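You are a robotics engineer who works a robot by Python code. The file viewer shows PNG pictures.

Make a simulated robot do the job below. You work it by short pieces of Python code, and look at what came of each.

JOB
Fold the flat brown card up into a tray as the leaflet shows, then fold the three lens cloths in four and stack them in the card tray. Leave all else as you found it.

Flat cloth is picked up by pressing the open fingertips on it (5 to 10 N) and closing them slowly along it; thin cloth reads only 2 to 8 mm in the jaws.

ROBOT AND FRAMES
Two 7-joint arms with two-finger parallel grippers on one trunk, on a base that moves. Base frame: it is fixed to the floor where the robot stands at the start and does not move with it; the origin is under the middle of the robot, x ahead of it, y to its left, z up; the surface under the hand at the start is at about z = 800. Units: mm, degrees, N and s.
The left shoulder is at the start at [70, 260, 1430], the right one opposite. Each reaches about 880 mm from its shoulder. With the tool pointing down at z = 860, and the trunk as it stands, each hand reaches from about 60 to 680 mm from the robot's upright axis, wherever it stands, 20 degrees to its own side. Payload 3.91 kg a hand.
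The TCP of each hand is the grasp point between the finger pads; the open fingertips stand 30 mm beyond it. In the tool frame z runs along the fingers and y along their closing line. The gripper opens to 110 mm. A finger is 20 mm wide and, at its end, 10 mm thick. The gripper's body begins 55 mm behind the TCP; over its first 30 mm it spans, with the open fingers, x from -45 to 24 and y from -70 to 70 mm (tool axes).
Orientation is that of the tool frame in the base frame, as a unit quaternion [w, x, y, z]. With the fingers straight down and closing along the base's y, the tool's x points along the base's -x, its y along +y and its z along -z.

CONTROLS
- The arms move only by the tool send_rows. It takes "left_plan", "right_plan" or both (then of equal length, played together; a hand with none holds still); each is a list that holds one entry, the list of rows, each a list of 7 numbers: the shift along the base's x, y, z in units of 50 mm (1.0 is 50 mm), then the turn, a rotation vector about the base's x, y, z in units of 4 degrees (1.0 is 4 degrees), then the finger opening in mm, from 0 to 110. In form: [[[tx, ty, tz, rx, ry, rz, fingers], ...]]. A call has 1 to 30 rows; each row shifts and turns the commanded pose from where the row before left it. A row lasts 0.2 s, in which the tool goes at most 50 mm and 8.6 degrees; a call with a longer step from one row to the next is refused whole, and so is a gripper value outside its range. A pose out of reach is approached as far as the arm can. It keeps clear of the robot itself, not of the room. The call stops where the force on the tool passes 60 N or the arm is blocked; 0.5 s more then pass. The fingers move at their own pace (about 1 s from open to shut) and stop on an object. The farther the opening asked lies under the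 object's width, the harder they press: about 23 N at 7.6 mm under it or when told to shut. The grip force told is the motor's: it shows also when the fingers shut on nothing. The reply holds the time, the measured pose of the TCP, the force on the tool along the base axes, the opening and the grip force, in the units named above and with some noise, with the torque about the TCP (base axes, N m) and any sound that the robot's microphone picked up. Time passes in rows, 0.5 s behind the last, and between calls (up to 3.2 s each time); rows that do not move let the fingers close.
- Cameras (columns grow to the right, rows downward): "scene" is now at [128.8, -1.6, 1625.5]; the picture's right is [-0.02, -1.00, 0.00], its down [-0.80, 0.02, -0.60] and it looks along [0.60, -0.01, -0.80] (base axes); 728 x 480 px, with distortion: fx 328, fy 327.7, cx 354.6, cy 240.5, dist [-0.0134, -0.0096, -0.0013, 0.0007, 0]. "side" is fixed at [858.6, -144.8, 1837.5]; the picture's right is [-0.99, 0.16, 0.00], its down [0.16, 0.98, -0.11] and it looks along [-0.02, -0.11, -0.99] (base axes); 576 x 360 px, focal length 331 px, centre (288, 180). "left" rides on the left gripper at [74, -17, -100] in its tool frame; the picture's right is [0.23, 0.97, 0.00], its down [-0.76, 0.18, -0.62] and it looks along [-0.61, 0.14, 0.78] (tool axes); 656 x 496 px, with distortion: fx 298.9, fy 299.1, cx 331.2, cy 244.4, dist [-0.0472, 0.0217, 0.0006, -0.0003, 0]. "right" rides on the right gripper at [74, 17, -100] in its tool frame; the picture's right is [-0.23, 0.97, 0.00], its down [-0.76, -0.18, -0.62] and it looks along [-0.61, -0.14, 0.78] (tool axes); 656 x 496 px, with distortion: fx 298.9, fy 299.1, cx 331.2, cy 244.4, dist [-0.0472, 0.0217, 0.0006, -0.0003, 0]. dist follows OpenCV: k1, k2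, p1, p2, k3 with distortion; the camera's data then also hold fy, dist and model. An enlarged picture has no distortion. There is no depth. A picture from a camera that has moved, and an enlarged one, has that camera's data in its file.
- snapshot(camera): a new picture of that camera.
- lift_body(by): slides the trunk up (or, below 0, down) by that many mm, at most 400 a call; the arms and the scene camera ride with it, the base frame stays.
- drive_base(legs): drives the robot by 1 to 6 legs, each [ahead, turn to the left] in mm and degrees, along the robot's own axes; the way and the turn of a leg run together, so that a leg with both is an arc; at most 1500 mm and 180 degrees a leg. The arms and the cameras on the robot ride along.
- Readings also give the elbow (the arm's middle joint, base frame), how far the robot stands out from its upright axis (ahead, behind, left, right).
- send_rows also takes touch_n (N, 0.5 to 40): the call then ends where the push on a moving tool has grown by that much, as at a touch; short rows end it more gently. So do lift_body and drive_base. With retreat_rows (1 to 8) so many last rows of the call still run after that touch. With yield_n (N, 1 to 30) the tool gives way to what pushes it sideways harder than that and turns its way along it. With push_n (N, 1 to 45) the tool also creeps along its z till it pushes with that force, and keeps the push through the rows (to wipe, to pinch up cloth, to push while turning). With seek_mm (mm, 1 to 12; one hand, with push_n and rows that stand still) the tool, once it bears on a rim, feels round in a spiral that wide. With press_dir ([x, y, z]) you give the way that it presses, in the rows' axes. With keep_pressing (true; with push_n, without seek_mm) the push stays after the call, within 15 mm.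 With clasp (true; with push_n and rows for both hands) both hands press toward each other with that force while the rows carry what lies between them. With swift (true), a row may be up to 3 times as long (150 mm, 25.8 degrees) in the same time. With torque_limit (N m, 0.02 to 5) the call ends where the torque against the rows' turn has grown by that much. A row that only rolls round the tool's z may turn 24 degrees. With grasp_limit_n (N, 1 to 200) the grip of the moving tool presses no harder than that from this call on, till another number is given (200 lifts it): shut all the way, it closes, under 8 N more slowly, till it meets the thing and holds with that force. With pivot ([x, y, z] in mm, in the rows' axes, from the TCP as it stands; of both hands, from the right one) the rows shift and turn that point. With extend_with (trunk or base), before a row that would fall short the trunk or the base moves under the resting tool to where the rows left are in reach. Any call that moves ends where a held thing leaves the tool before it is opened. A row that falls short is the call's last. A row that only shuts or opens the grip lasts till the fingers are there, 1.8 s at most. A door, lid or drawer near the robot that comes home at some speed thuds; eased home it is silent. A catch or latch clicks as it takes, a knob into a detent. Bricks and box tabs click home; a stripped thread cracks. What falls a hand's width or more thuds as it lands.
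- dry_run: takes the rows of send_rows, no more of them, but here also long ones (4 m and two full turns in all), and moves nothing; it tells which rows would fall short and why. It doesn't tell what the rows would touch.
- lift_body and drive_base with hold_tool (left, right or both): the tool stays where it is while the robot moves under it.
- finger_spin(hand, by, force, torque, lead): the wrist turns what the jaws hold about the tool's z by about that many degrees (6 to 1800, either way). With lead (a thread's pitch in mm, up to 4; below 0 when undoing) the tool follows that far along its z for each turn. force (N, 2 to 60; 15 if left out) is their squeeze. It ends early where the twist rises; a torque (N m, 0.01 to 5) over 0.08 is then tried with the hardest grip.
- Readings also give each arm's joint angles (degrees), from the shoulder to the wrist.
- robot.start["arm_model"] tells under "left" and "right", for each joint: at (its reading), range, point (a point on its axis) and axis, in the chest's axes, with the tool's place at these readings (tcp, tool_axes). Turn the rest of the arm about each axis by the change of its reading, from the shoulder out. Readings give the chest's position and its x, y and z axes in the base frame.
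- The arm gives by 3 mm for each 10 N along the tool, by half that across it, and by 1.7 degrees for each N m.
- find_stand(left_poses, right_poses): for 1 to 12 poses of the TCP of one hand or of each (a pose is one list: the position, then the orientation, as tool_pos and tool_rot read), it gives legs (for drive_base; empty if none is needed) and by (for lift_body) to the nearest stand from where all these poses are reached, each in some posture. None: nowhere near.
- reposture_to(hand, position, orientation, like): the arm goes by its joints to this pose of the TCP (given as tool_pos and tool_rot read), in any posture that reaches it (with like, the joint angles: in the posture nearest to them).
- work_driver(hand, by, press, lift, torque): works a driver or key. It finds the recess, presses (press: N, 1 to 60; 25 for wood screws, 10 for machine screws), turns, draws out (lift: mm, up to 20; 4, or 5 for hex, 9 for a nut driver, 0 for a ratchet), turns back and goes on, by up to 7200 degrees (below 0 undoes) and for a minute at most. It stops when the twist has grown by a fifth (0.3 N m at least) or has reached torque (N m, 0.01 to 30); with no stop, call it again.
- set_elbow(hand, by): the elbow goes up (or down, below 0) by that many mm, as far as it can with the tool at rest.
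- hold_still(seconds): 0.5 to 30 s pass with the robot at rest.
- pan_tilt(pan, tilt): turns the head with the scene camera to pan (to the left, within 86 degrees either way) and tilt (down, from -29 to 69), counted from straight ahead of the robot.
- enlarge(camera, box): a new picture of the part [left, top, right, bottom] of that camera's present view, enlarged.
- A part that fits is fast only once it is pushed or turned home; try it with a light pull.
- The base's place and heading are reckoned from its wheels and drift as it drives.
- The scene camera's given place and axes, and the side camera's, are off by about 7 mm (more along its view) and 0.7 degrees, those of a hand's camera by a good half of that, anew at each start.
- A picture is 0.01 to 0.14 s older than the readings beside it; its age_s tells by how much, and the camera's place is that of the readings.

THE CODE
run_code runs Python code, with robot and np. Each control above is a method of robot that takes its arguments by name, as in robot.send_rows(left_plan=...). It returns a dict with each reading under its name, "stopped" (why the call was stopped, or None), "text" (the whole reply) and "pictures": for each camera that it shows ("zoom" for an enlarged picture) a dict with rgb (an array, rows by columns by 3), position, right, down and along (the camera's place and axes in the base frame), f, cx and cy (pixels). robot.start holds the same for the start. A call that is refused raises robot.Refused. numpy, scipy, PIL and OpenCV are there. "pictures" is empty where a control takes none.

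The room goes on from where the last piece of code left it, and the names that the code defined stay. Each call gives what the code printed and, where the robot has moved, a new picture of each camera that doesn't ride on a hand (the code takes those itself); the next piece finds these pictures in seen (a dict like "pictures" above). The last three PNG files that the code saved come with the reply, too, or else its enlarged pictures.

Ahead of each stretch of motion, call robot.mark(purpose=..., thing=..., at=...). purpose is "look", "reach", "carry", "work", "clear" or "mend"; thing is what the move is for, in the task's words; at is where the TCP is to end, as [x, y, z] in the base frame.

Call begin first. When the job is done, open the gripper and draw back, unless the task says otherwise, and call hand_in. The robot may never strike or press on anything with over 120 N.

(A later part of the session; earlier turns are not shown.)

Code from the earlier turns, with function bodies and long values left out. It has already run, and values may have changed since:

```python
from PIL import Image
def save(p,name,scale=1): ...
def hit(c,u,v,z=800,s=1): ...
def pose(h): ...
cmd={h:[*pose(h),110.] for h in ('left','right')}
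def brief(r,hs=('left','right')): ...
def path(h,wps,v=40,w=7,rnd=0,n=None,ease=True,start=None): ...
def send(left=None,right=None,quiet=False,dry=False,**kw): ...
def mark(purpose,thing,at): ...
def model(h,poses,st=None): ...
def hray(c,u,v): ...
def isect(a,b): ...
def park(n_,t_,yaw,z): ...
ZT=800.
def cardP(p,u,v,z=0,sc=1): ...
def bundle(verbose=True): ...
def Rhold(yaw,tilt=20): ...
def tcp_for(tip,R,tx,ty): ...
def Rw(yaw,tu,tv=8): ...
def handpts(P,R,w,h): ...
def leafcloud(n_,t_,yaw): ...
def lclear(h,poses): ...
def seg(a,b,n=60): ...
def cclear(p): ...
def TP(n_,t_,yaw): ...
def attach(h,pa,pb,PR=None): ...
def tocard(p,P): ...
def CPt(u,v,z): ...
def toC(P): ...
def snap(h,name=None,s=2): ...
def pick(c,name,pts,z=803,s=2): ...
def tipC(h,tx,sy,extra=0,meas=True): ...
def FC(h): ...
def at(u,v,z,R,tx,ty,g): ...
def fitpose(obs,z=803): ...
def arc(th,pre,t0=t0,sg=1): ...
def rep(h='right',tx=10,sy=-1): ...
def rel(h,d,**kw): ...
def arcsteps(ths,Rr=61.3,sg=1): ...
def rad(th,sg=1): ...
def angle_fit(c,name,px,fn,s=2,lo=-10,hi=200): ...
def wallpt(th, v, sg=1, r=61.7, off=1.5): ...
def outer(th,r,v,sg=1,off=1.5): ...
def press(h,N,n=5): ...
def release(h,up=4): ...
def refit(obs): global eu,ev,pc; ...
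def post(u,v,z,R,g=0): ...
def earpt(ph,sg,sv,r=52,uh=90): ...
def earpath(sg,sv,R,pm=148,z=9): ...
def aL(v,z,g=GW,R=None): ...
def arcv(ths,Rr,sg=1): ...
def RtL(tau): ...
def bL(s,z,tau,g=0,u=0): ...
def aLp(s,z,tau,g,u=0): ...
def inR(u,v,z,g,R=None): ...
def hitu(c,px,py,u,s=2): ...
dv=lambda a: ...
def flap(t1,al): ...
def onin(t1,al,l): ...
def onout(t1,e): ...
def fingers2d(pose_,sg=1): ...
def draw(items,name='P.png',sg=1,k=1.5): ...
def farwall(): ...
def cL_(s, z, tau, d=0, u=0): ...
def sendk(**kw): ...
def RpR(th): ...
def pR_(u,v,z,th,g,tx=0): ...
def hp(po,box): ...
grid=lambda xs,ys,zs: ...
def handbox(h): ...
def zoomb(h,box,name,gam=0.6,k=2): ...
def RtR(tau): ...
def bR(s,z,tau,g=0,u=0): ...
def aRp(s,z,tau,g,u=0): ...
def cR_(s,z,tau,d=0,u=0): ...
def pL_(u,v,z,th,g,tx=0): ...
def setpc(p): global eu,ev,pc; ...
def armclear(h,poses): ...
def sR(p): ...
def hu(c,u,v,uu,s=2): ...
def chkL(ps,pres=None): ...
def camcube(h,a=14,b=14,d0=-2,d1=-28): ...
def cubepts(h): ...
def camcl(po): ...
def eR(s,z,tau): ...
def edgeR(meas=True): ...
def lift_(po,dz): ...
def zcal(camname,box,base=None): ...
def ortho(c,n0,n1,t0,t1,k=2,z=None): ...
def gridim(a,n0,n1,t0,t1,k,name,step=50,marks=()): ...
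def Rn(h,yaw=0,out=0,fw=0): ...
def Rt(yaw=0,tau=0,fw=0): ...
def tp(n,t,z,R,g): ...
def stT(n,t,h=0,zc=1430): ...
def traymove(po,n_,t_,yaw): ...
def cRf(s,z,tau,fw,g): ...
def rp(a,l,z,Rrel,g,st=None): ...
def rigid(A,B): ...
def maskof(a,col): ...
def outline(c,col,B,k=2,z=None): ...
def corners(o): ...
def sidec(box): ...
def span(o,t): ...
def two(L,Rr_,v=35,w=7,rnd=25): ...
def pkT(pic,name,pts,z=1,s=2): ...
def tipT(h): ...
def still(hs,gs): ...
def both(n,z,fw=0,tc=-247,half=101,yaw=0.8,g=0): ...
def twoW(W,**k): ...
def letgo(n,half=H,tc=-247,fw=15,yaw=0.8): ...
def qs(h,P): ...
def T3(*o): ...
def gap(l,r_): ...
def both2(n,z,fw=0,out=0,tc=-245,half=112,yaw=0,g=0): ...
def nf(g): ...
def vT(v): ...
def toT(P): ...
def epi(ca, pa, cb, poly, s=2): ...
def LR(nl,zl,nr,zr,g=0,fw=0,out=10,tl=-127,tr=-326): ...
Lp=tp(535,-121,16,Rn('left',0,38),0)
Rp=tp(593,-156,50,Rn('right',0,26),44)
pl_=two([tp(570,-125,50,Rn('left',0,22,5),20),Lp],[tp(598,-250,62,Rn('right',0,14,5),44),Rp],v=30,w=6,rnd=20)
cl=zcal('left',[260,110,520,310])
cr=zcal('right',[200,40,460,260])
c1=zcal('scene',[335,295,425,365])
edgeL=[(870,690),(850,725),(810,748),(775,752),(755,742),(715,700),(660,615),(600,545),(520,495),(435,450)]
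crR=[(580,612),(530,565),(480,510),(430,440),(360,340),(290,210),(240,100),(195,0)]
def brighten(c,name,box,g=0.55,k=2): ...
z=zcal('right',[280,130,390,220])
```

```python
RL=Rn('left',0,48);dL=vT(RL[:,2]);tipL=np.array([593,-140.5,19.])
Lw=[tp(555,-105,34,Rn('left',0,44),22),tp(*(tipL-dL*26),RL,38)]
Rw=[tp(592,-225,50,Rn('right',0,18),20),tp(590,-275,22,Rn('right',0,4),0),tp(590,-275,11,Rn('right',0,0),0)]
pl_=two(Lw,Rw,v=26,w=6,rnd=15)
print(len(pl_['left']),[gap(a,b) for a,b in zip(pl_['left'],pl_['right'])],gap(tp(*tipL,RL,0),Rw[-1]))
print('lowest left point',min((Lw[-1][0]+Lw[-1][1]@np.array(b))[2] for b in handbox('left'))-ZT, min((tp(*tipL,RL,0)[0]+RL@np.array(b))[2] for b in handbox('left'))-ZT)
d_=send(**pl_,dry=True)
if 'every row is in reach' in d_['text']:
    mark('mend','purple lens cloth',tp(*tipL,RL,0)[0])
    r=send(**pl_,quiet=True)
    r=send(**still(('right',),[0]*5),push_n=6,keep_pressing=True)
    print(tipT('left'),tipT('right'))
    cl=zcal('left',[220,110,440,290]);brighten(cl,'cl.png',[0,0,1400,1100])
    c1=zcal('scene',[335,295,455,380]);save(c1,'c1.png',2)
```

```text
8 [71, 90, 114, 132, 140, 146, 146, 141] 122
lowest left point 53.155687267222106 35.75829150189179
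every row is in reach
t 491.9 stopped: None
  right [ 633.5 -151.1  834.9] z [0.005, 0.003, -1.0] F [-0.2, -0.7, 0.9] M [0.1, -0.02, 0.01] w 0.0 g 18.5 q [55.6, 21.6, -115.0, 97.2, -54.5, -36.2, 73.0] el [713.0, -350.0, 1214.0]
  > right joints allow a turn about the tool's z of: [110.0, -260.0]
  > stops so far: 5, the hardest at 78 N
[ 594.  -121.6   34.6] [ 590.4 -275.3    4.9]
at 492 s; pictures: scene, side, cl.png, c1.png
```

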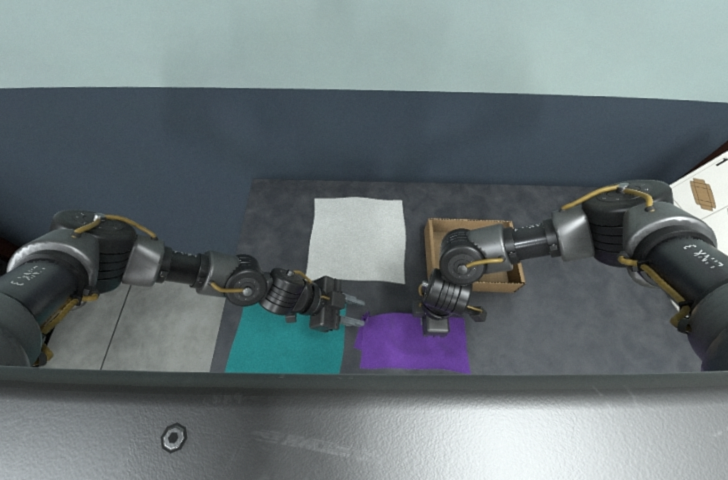

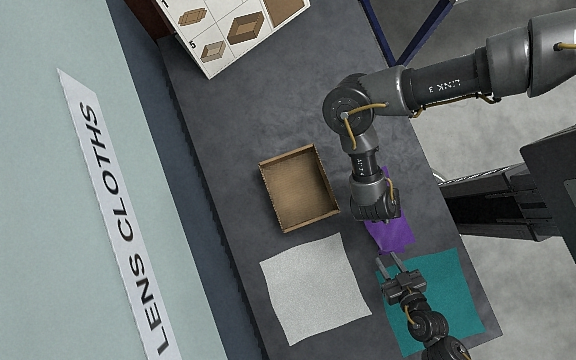

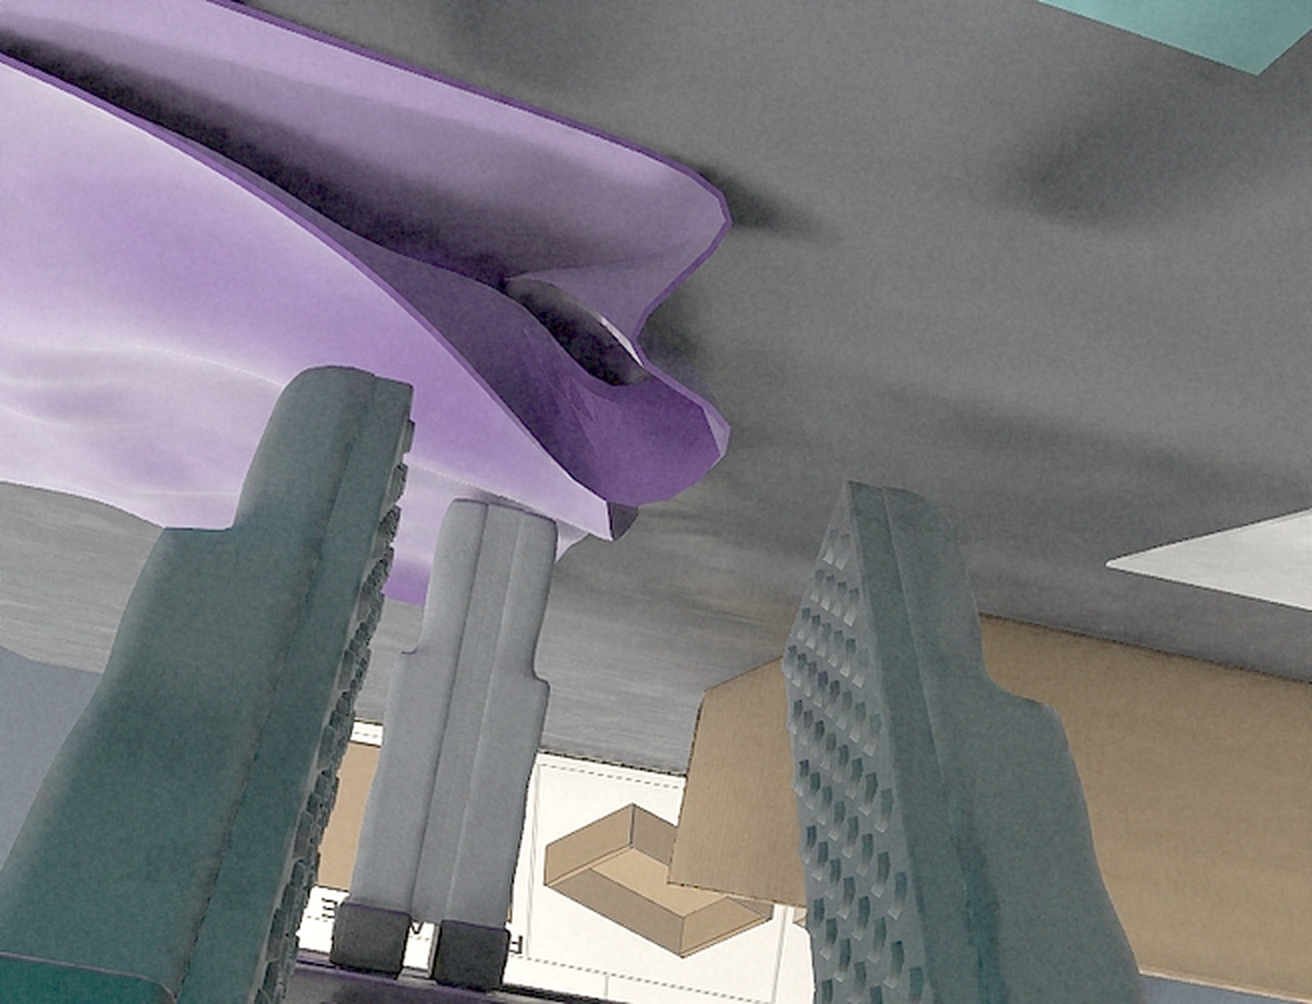

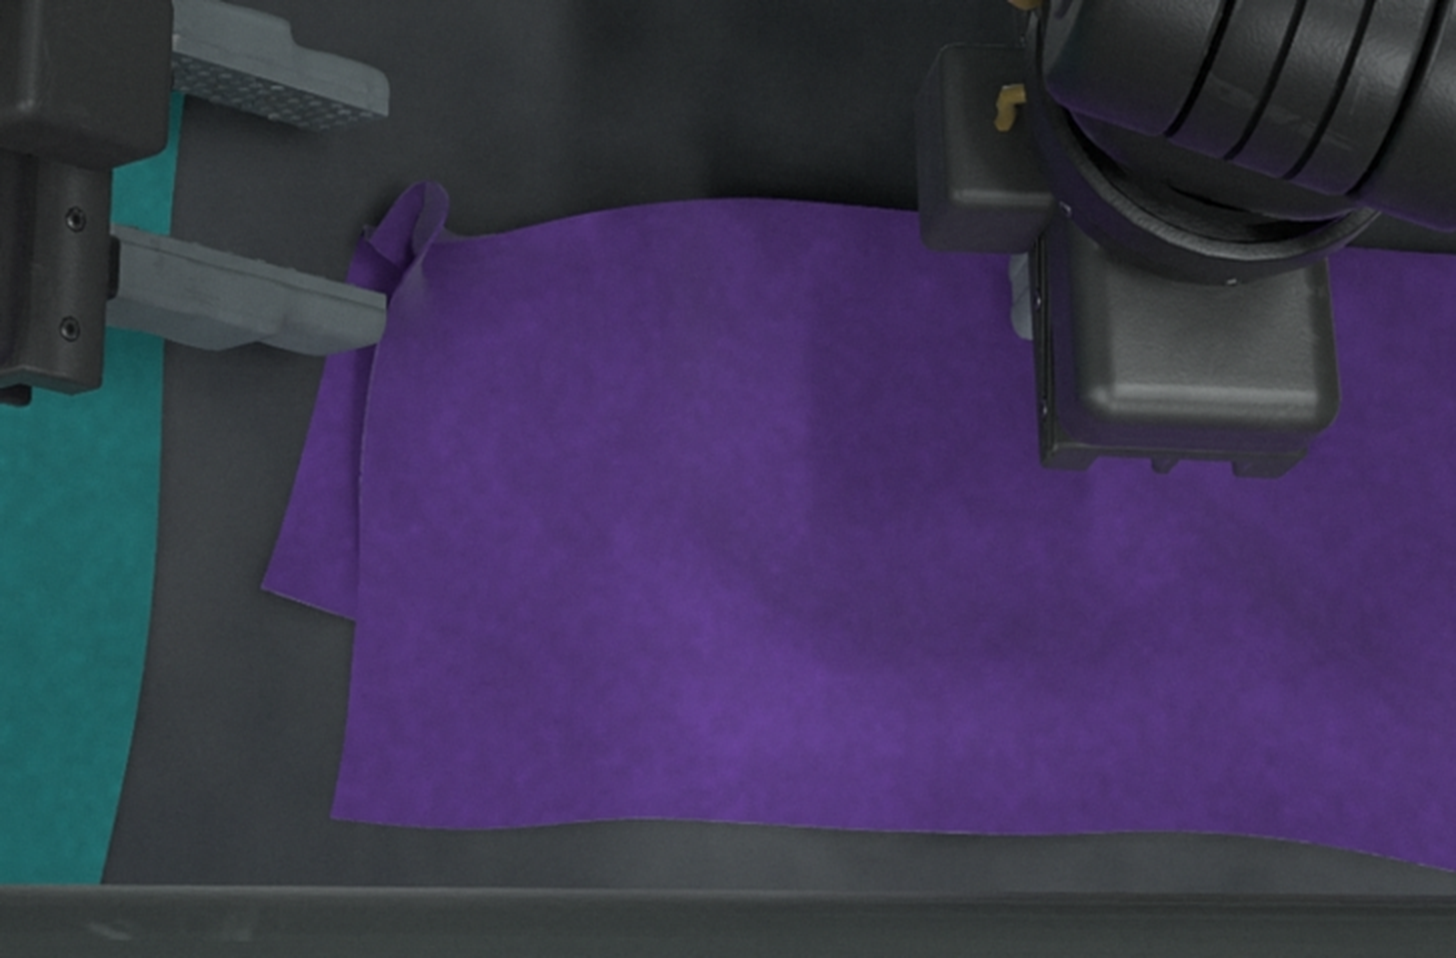

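```python
r=send(**still(('right',),[0]*4),push_n=6,keep_pressing=True)
tipL=np.array([594,-140,20.5])
ps=path('left',[tp(*tipL,RL,34)],v=12,w=6)+[tp(*tipL,RL,g) for g in (26,18,10,0,0,0)]
r=send(left=ps,grasp_limit_n=10);brief(r,('right',))
print(tipT('left'),tipT('right'))
cl=zcal('left',[220,110,440,290]);brighten(cl,'cl.png',[0,0,1400,1100])
c1=zcal('scene',[335,295,455,380]);save(c1,'c1.png',2)
```

```text
t 492.9 stopped: None
  right [ 633.5 -151.   831.9] z [0.005, 0.003, -1.0] F [-0.1, -1.3, 5.9] M [0.08, -0.03, 0.01] w 0.0 g 18.2 q [55.3, 21.5, -115.0, 96.5, -53.9, -36.2, 72.4] el [712.0, -350.0, 1213.0]
  > right joints allow a turn about the tool's z of: [130.0, -260.0]
  > stops so far: 5, the hardest at 78 N
t 497.2 stopped: None
  left [606.1   4.2 838.4] z [0.156, -0.726, -0.67] F [-0.4, -0.2, -0.3] M [-0.02, -0.05, 0.04] w 2.3 g 9.6 q [46.5, 21.3, -115.4, 85.0, -4.7, -3.7, 42.0] el [507.0, 366.0, 1170.0]
  > left joints allow a turn about the tool's z of: [230.0, -190.0]
  > stops so far: 5, the hardest at 78 N
t 497.2 stopped: None
  right [ 633.6 -150.9  831.9] z [0.005, 0.003, -1.0] F [-0.1, -1.6, 5.3] M [0.1, 0.01, 0.01] w 0.0 g 18.4 q [55.2, 21.5, -114.9, 96.5, -54.1, -36.2, 72.4] el [711.0, -350.0, 1212.0]
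  > left joints allow a turn about the tool's z of: [230.0, -190.0]
  > stops so far: 5, the hardest at 78 N
[ 594.8 -140.    18.3] [ 590.5 -275.2    1.9]
at 497 s; pictures: scene, side, cl.png, c1.png
```

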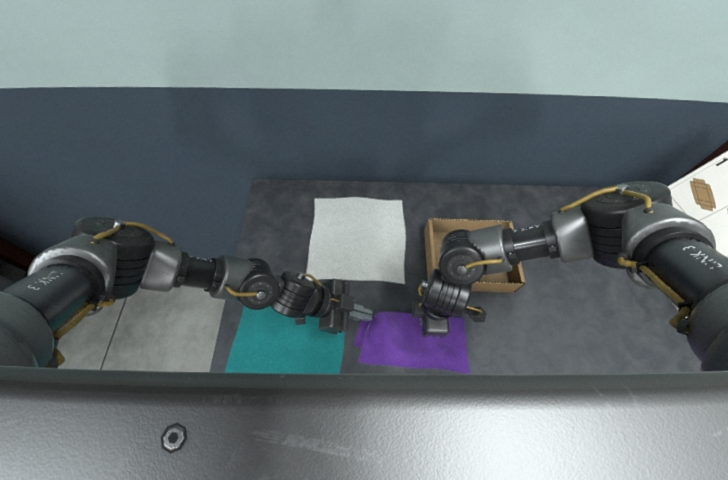

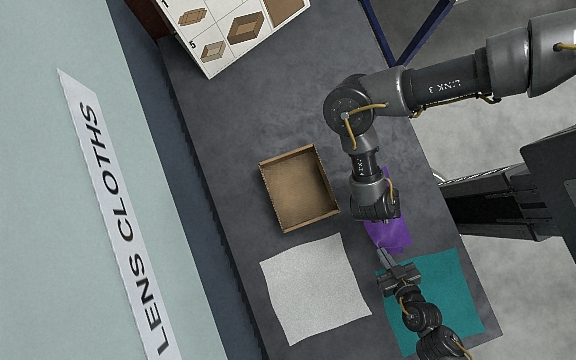

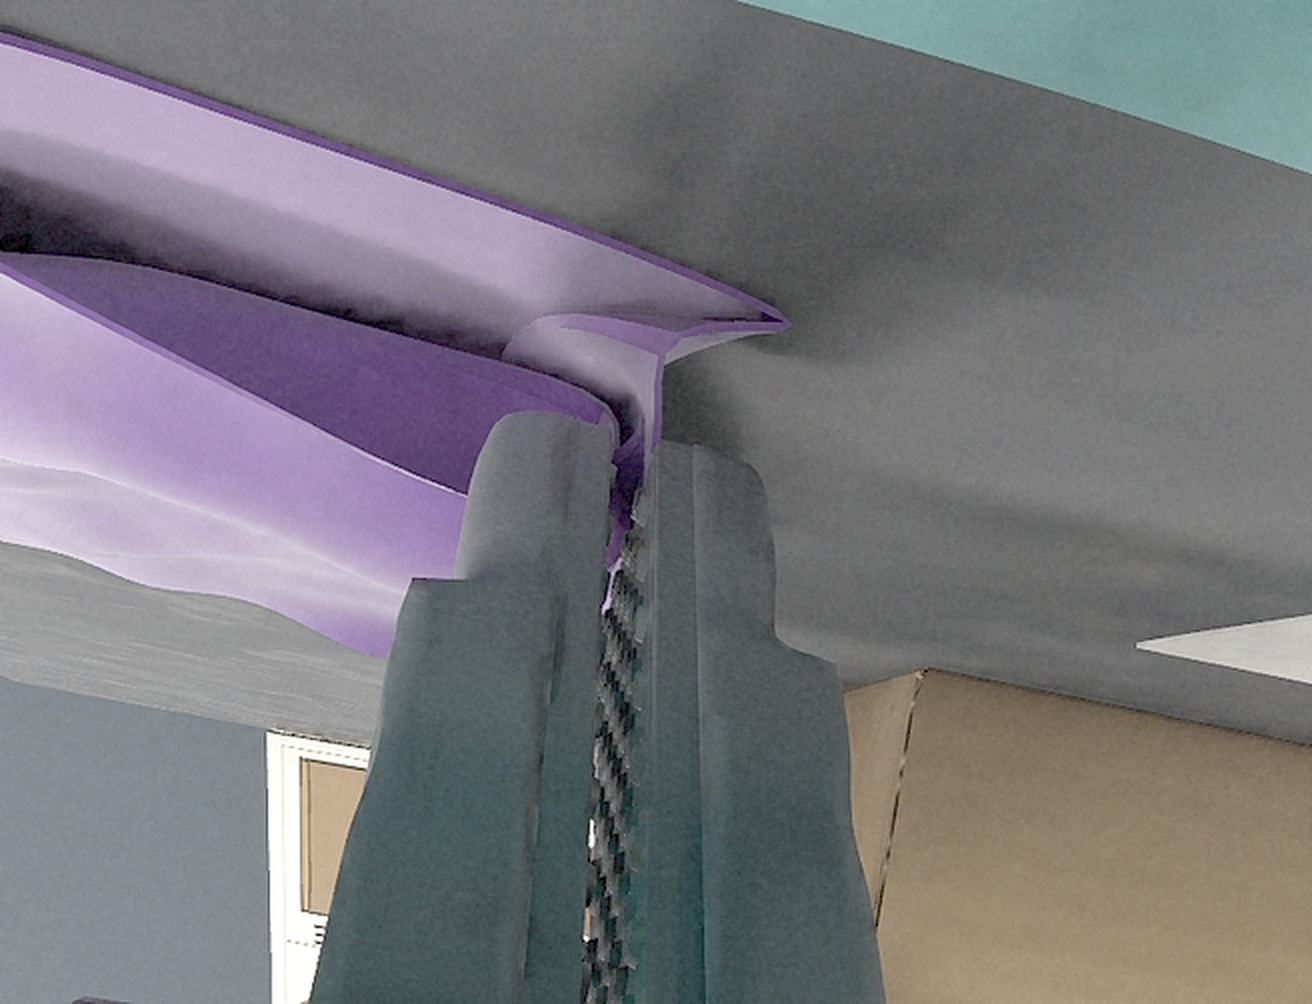

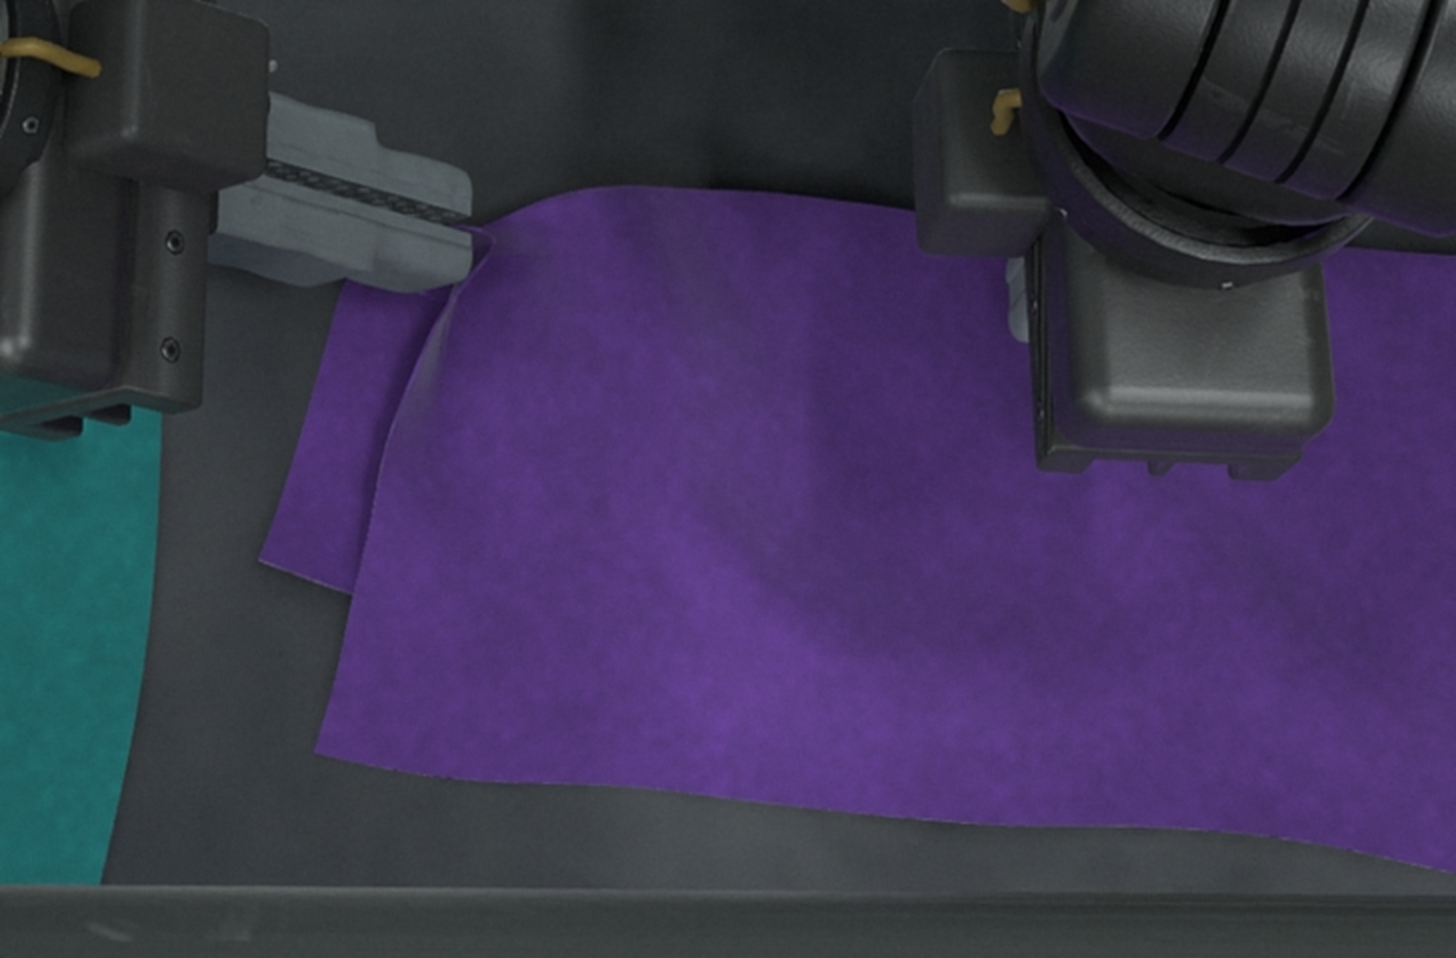

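```python
cmd['left'][2]=0
ps=path('left',[tp(612,-116,24,RL,0)],v=4,w=6,ease=False)
r=send(left=ps,touch_n=3);brief(r,('right',))
print(tipT('left'),tipT('right'))
cl=zcal('left',[220,110,440,290]);brighten(cl,'cl.png',[0,0,1400,1100])
c1=zcal('scene',[335,290,455,380]);save(c1,'c1.png',2)
```

```text
t 498.9 stopped: stopped in row 6 (left hand): the force on the tool changed by as much as was asked; the commanded pose now lies on the row's line, as far along as the tool got
  left [612.1  16.7 840.4] z [0.156, -0.727, -0.669] F [-0.2, -1.5, -0.4] M [-0.05, -0.05, 0.03] w 2.3 g 9.4 q [47.2, 22.4, -115.0, 84.8, -5.3, -2.1, 41.9] el [507.0, 373.0, 1175.0]
  > left joints allow a turn about the tool's z of: [230.0, -190.0]
  > stops so far: 5, the hardest at 78 N
  > stopped in row 6 (left hand): the force on the tool changed by as much as was asked; the commanded pose now lies on the row's line, as far along as the tool got
t 498.9 stopped: stopped in row 6 (left hand): the force on the tool changed by as much as was asked; the commanded pose now lies on the row's line, as far along as the tool got
  right [ 633.1 -149.5  831.9] z [0.005, 0.006, -1.0] F [-0.1, 0.6, 6.3] M [0.17, 0.01, 0.01] w 0.0 g 18.3 q [55.2, 21.5, -114.7, 96.5, -54.0, -36.2, 72.2] el [711.0, -350.0, 1212.0]
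  > left joints allow a turn about the tool's z of: [230.0, -190.0]
  > stops so far: 5, the hardest at 78 N
  > stopped in row 6 (left hand): the force on the tool changed by as much as was asked; the commanded pose now lies on the row's line, as far along as the tool got
[ 603.1 -129.    20.3] [ 590.3 -273.6    1.9]
at 499 s; pictures: scene, side, cl.png, c1.png
```

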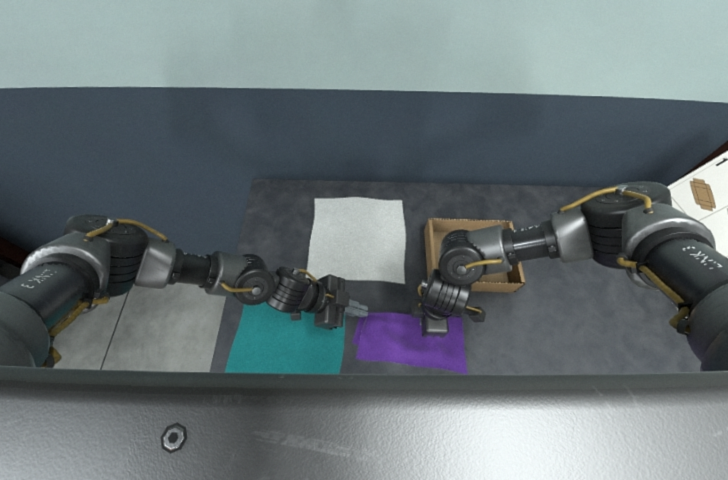

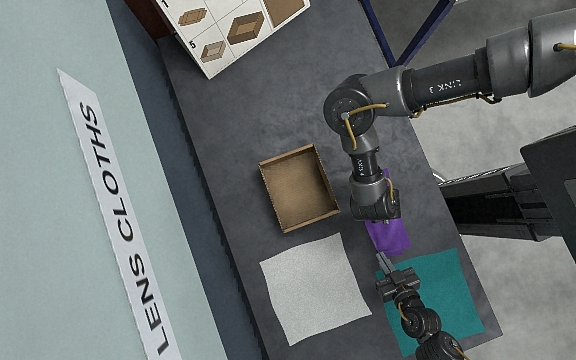

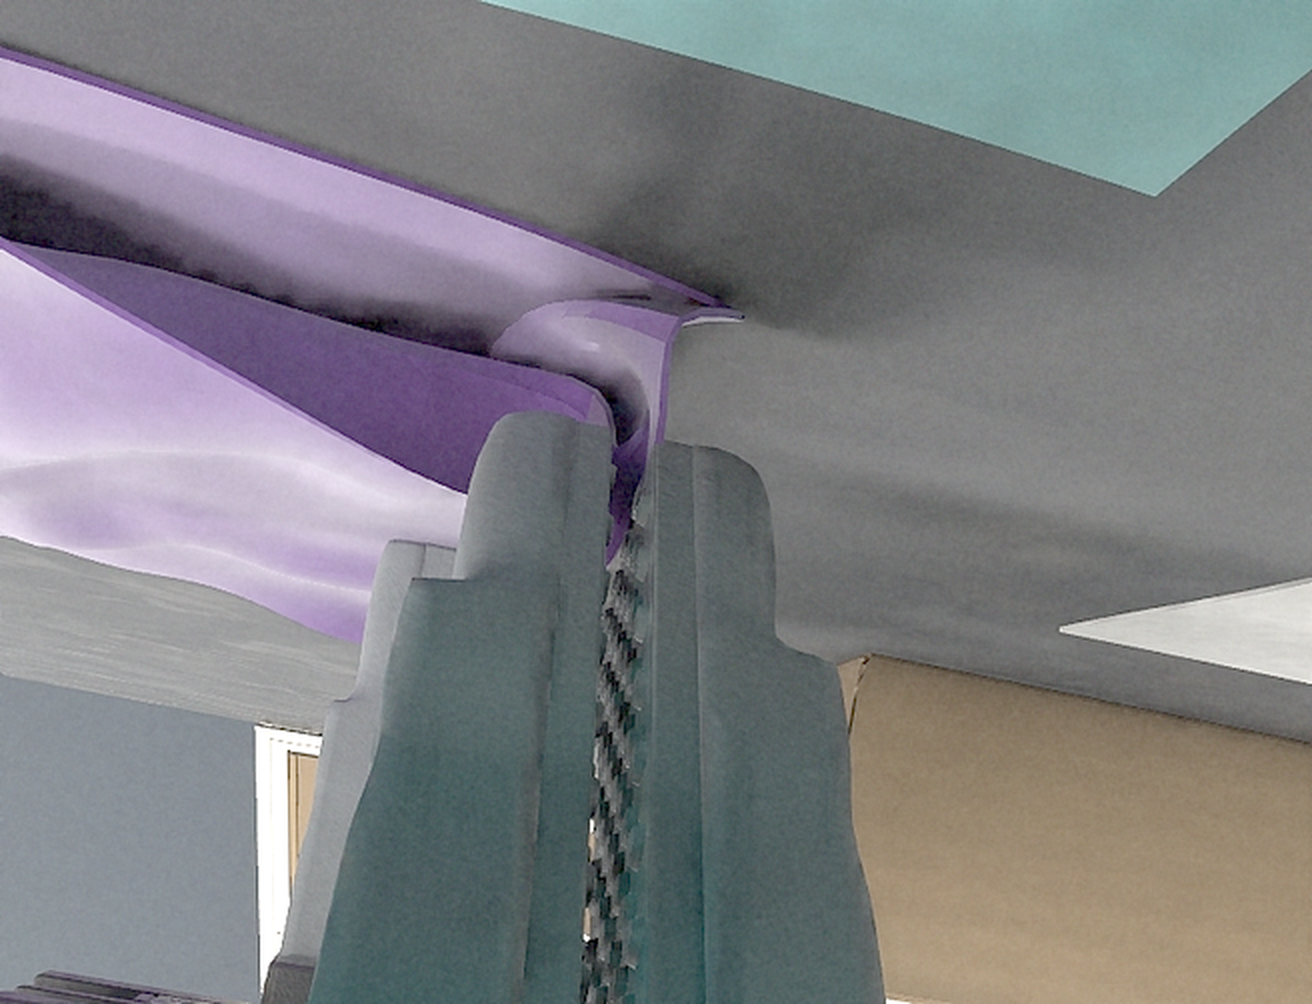

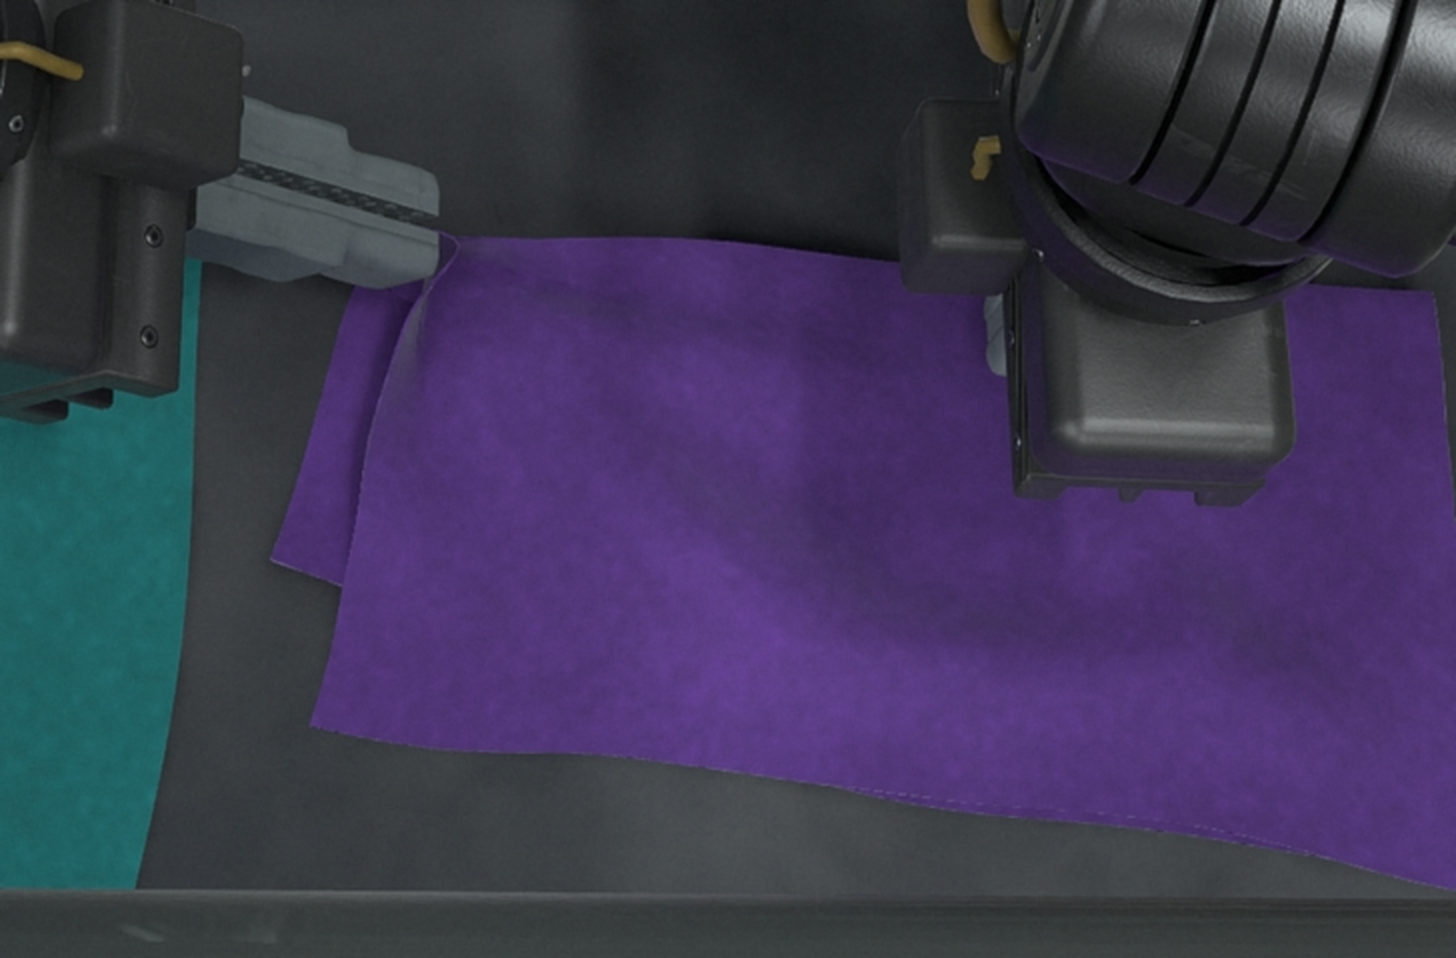

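```python
print([toT(hit(c1,u,v,ZT+1.5,2))[:2].round(1).tolist() for u,v in [(270,560),(341,586),(352,520),(298,470),(320,400),(310,726),(1435,293)]])
for out in (25,30,35,40):
  for n_,t_ in ((545,-108),):
    p=tp(n_,t_,7,Rn('right',0,out),0);print(out,gap(cmd['left'],p),gap(tp(640,-128,20,RL,0),p),model('right',[p])[0][0].round())
```

```text
[[533.8, -99.7], [528.7, -115.7], [543.2, -117.8], [553.8, -105.3], [569.8, -109.8], [498.8, -109.8], [603.1, -367.5]]
25 19 30 [  47.   17. -113.   96.  -27.  -34.   57.]
30 25 37 [  45.   20. -113.   96.  -20.  -30.   50.]
35 33 45 [  43.   22. -112.   95.  -14.  -25.   45.]
40 42 53 [  41.   24. -111.   94.   -9.  -20.   40.]
at 499 s; pictures: none, as the robot has not moved
```

```python
RR=Rn('right',0,33)
ps=path('right',[tp(580,-265,32,Rn('right',0,8),0),tp(548,-150,45,Rn('right',0,30),0),tp(547,-101.5,18,RR,0)],v=28,w=6,rnd=15)
print([gap(cmd['left'],p) for p in ps])
d_=send(right=ps,dry=True)
if 'every row is in reach' in d_['text']:
    mark('mend','purple lens cloth',tp(547,-101.5,6,RR,0)[0])
    r=send(right=ps,quiet=True)
    r=send(right=path('right',[tp(547,-101.5,0,RR,0)],v=2,ease=False),touch_n=4)
    print(tipT('left'),tipT('right'))
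    cl=zcal('left',[150,90,440,300]);brighten(cl,'cl.png',[0,0,1400,1100])
    cr=zcal('right',[200,100,440,280]);brighten(cr,'cr.png',[0,0,1400,1100])
```

```text
[135, 134, 122, 104, 88, 73, 51, 31, 23]
every row is in reach
t 502.9 stopped: stopped in row 7 (right hand): the force on the tool changed by as much as was asked; the commanded pose now lies on the row's line, as far along as the tool got
  right [559.8  -5.1 832.3] z [-0.118, 0.533, -0.838] F [-0.4, -0.5, 1.7] M [0.0, -0.05, -0.01] w 0.0 g 18.0 q [42.6, 20.6, -109.2, 94.3, -19.2, -27.0, 46.0] el [660.0, -355.0, 1155.0]
  > right joints allow a turn about the tool's z of: [190.0, -240.0]
  > stops so far: 5, the hardest at 78 N
  > stopped in row 7 (right hand): the force on the tool changed by as much as was asked; the commanded pose now lies on the row's line, as far along as the tool got
[ 603.4 -128.8   20.1] [ 547.1 -101.2    7.2]
at 503 s; pictures: scene, side, cl.png, cr.png
```

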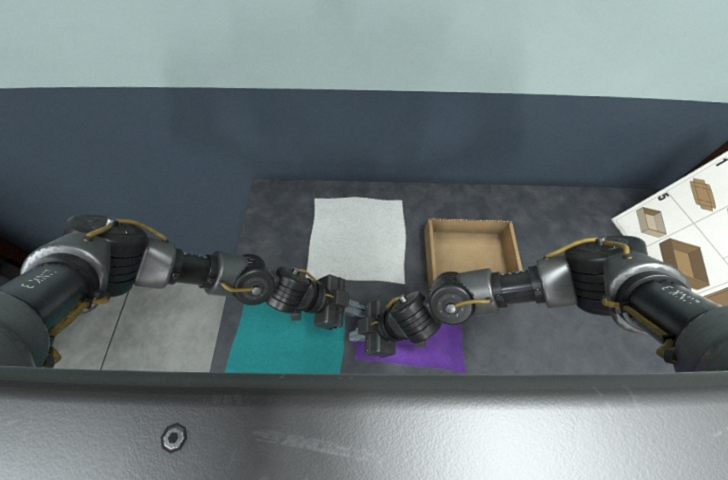

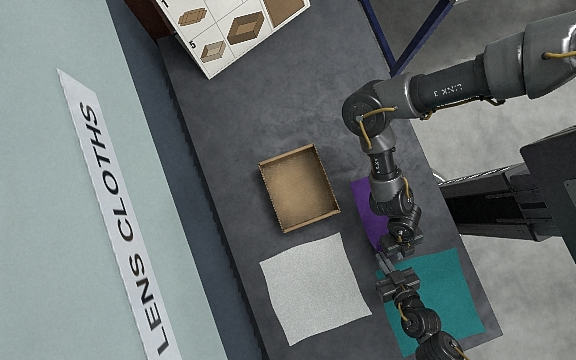

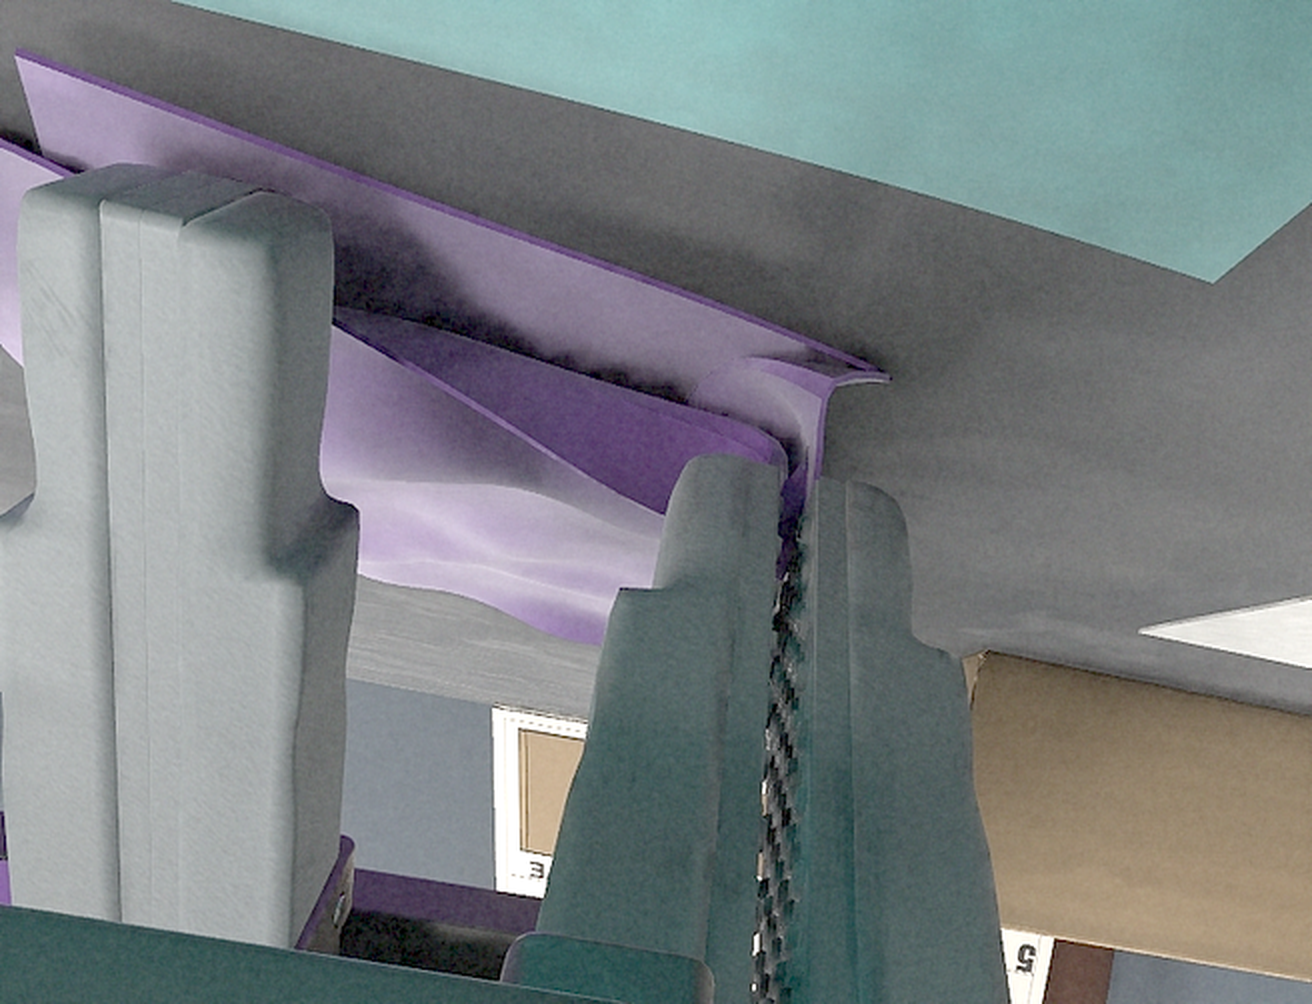

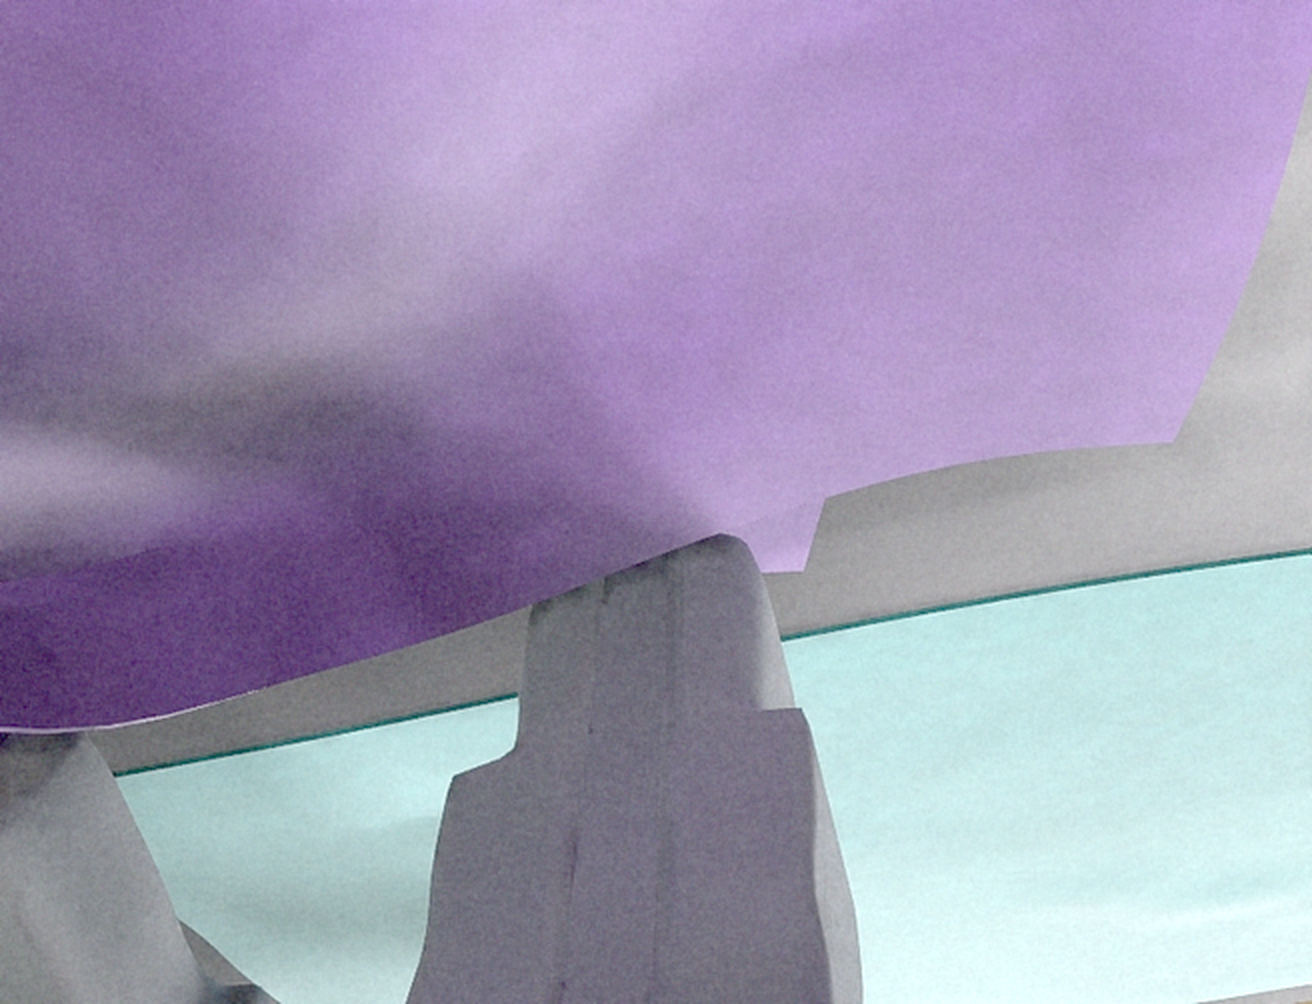

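```python
P,R=pose('right');cmd['right']=[P.copy(),cmd['right'][1],0]
r=send(right=[(P-[0,0,2],cmd['right'][1],0),(P-[0,0,3.5],cmd['right'][1],0)])
ps=path('left',[tp(650,-133,16,RL,0)],v=4,w=6,ease=False)
r=send(left=ps,touch_n=3.5);brief(r,('right',))
print(tipT('left'),tipT('right'))
cl=zcal('left',[100,90,440,320]);brighten(cl,'cl.png',[0,0,1400,1100])
c1=zcal('scene',[325,285,425,365]);save(c1,'c1.png',2)
```

```text
t 503.5 stopped: None
  right [559.7  -5.1 832. ] z [-0.118, 0.535, -0.836] F [-0.4, -2.3, 9.6] M [0.08, -0.04, -0.02] w 0.0 g 17.9 q [42.6, 20.6, -109.2, 94.1, -19.0, -26.7, 45.7] el [660.0, -356.0, 1155.0]
  > right joints allow a turn about the tool's z of: [190.0, -240.0]
  > stops so far: 5, the hardest at 78 N
t 506.7 stopped: stopped in row 12 (left hand): the force on the tool changed by as much as was asked; the commanded pose now lies on the row's line, as far along as the tool got
  left [656.1  21.9 835.9] z [0.146, -0.728, -0.67] F [-0.2, -0.7, 0.0] M [0.04, -0.01, 0.02] w 2.3 g 7.9 q [48.8, 19.4, -113.0, 76.3, -8.7, 4.8, 43.5] el [523.0, 357.0, 1179.0]
  > left joints allow a turn about the tool's z of: [230.0, -200.0]
  > stops so far: 5, the hardest at 78 N
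  > stopped in row 12 (left hand): the force on the tool changed by as much as was asked; the commanded pose now lies on the row's line, as far along as the tool got
t 506.7 stopped: stopped in row 12 (left hand): the force on the tool changed by as much as was asked; the commanded pose now lies on the row's line, as far along as the tool got
  right [561.2  -5.  832.2] z [-0.117, 0.537, -0.836] F [-0.2, -0.7, 1.8] M [0.01, -0.06, -0.03] w 0.0 g 18.7 q [42.5, 20.8, -109.0, 94.1, -18.9, -26.7, 45.6] el [660.0, -356.0, 1155.0]
  > left joints allow a turn about the tool's z of: [230.0, -200.0]
  > stops so far: 5, the hardest at 78 N
  > stopped in row 12 (left hand): the force on the tool changed by as much as was asked; the commanded pose now lies on the row's line, as far along as the tool got
[ 647.  -132.8   15.8] [ 548.5 -101.3    7.1]
at 507 s; pictures: scene, side, cl.png, c1.png
```

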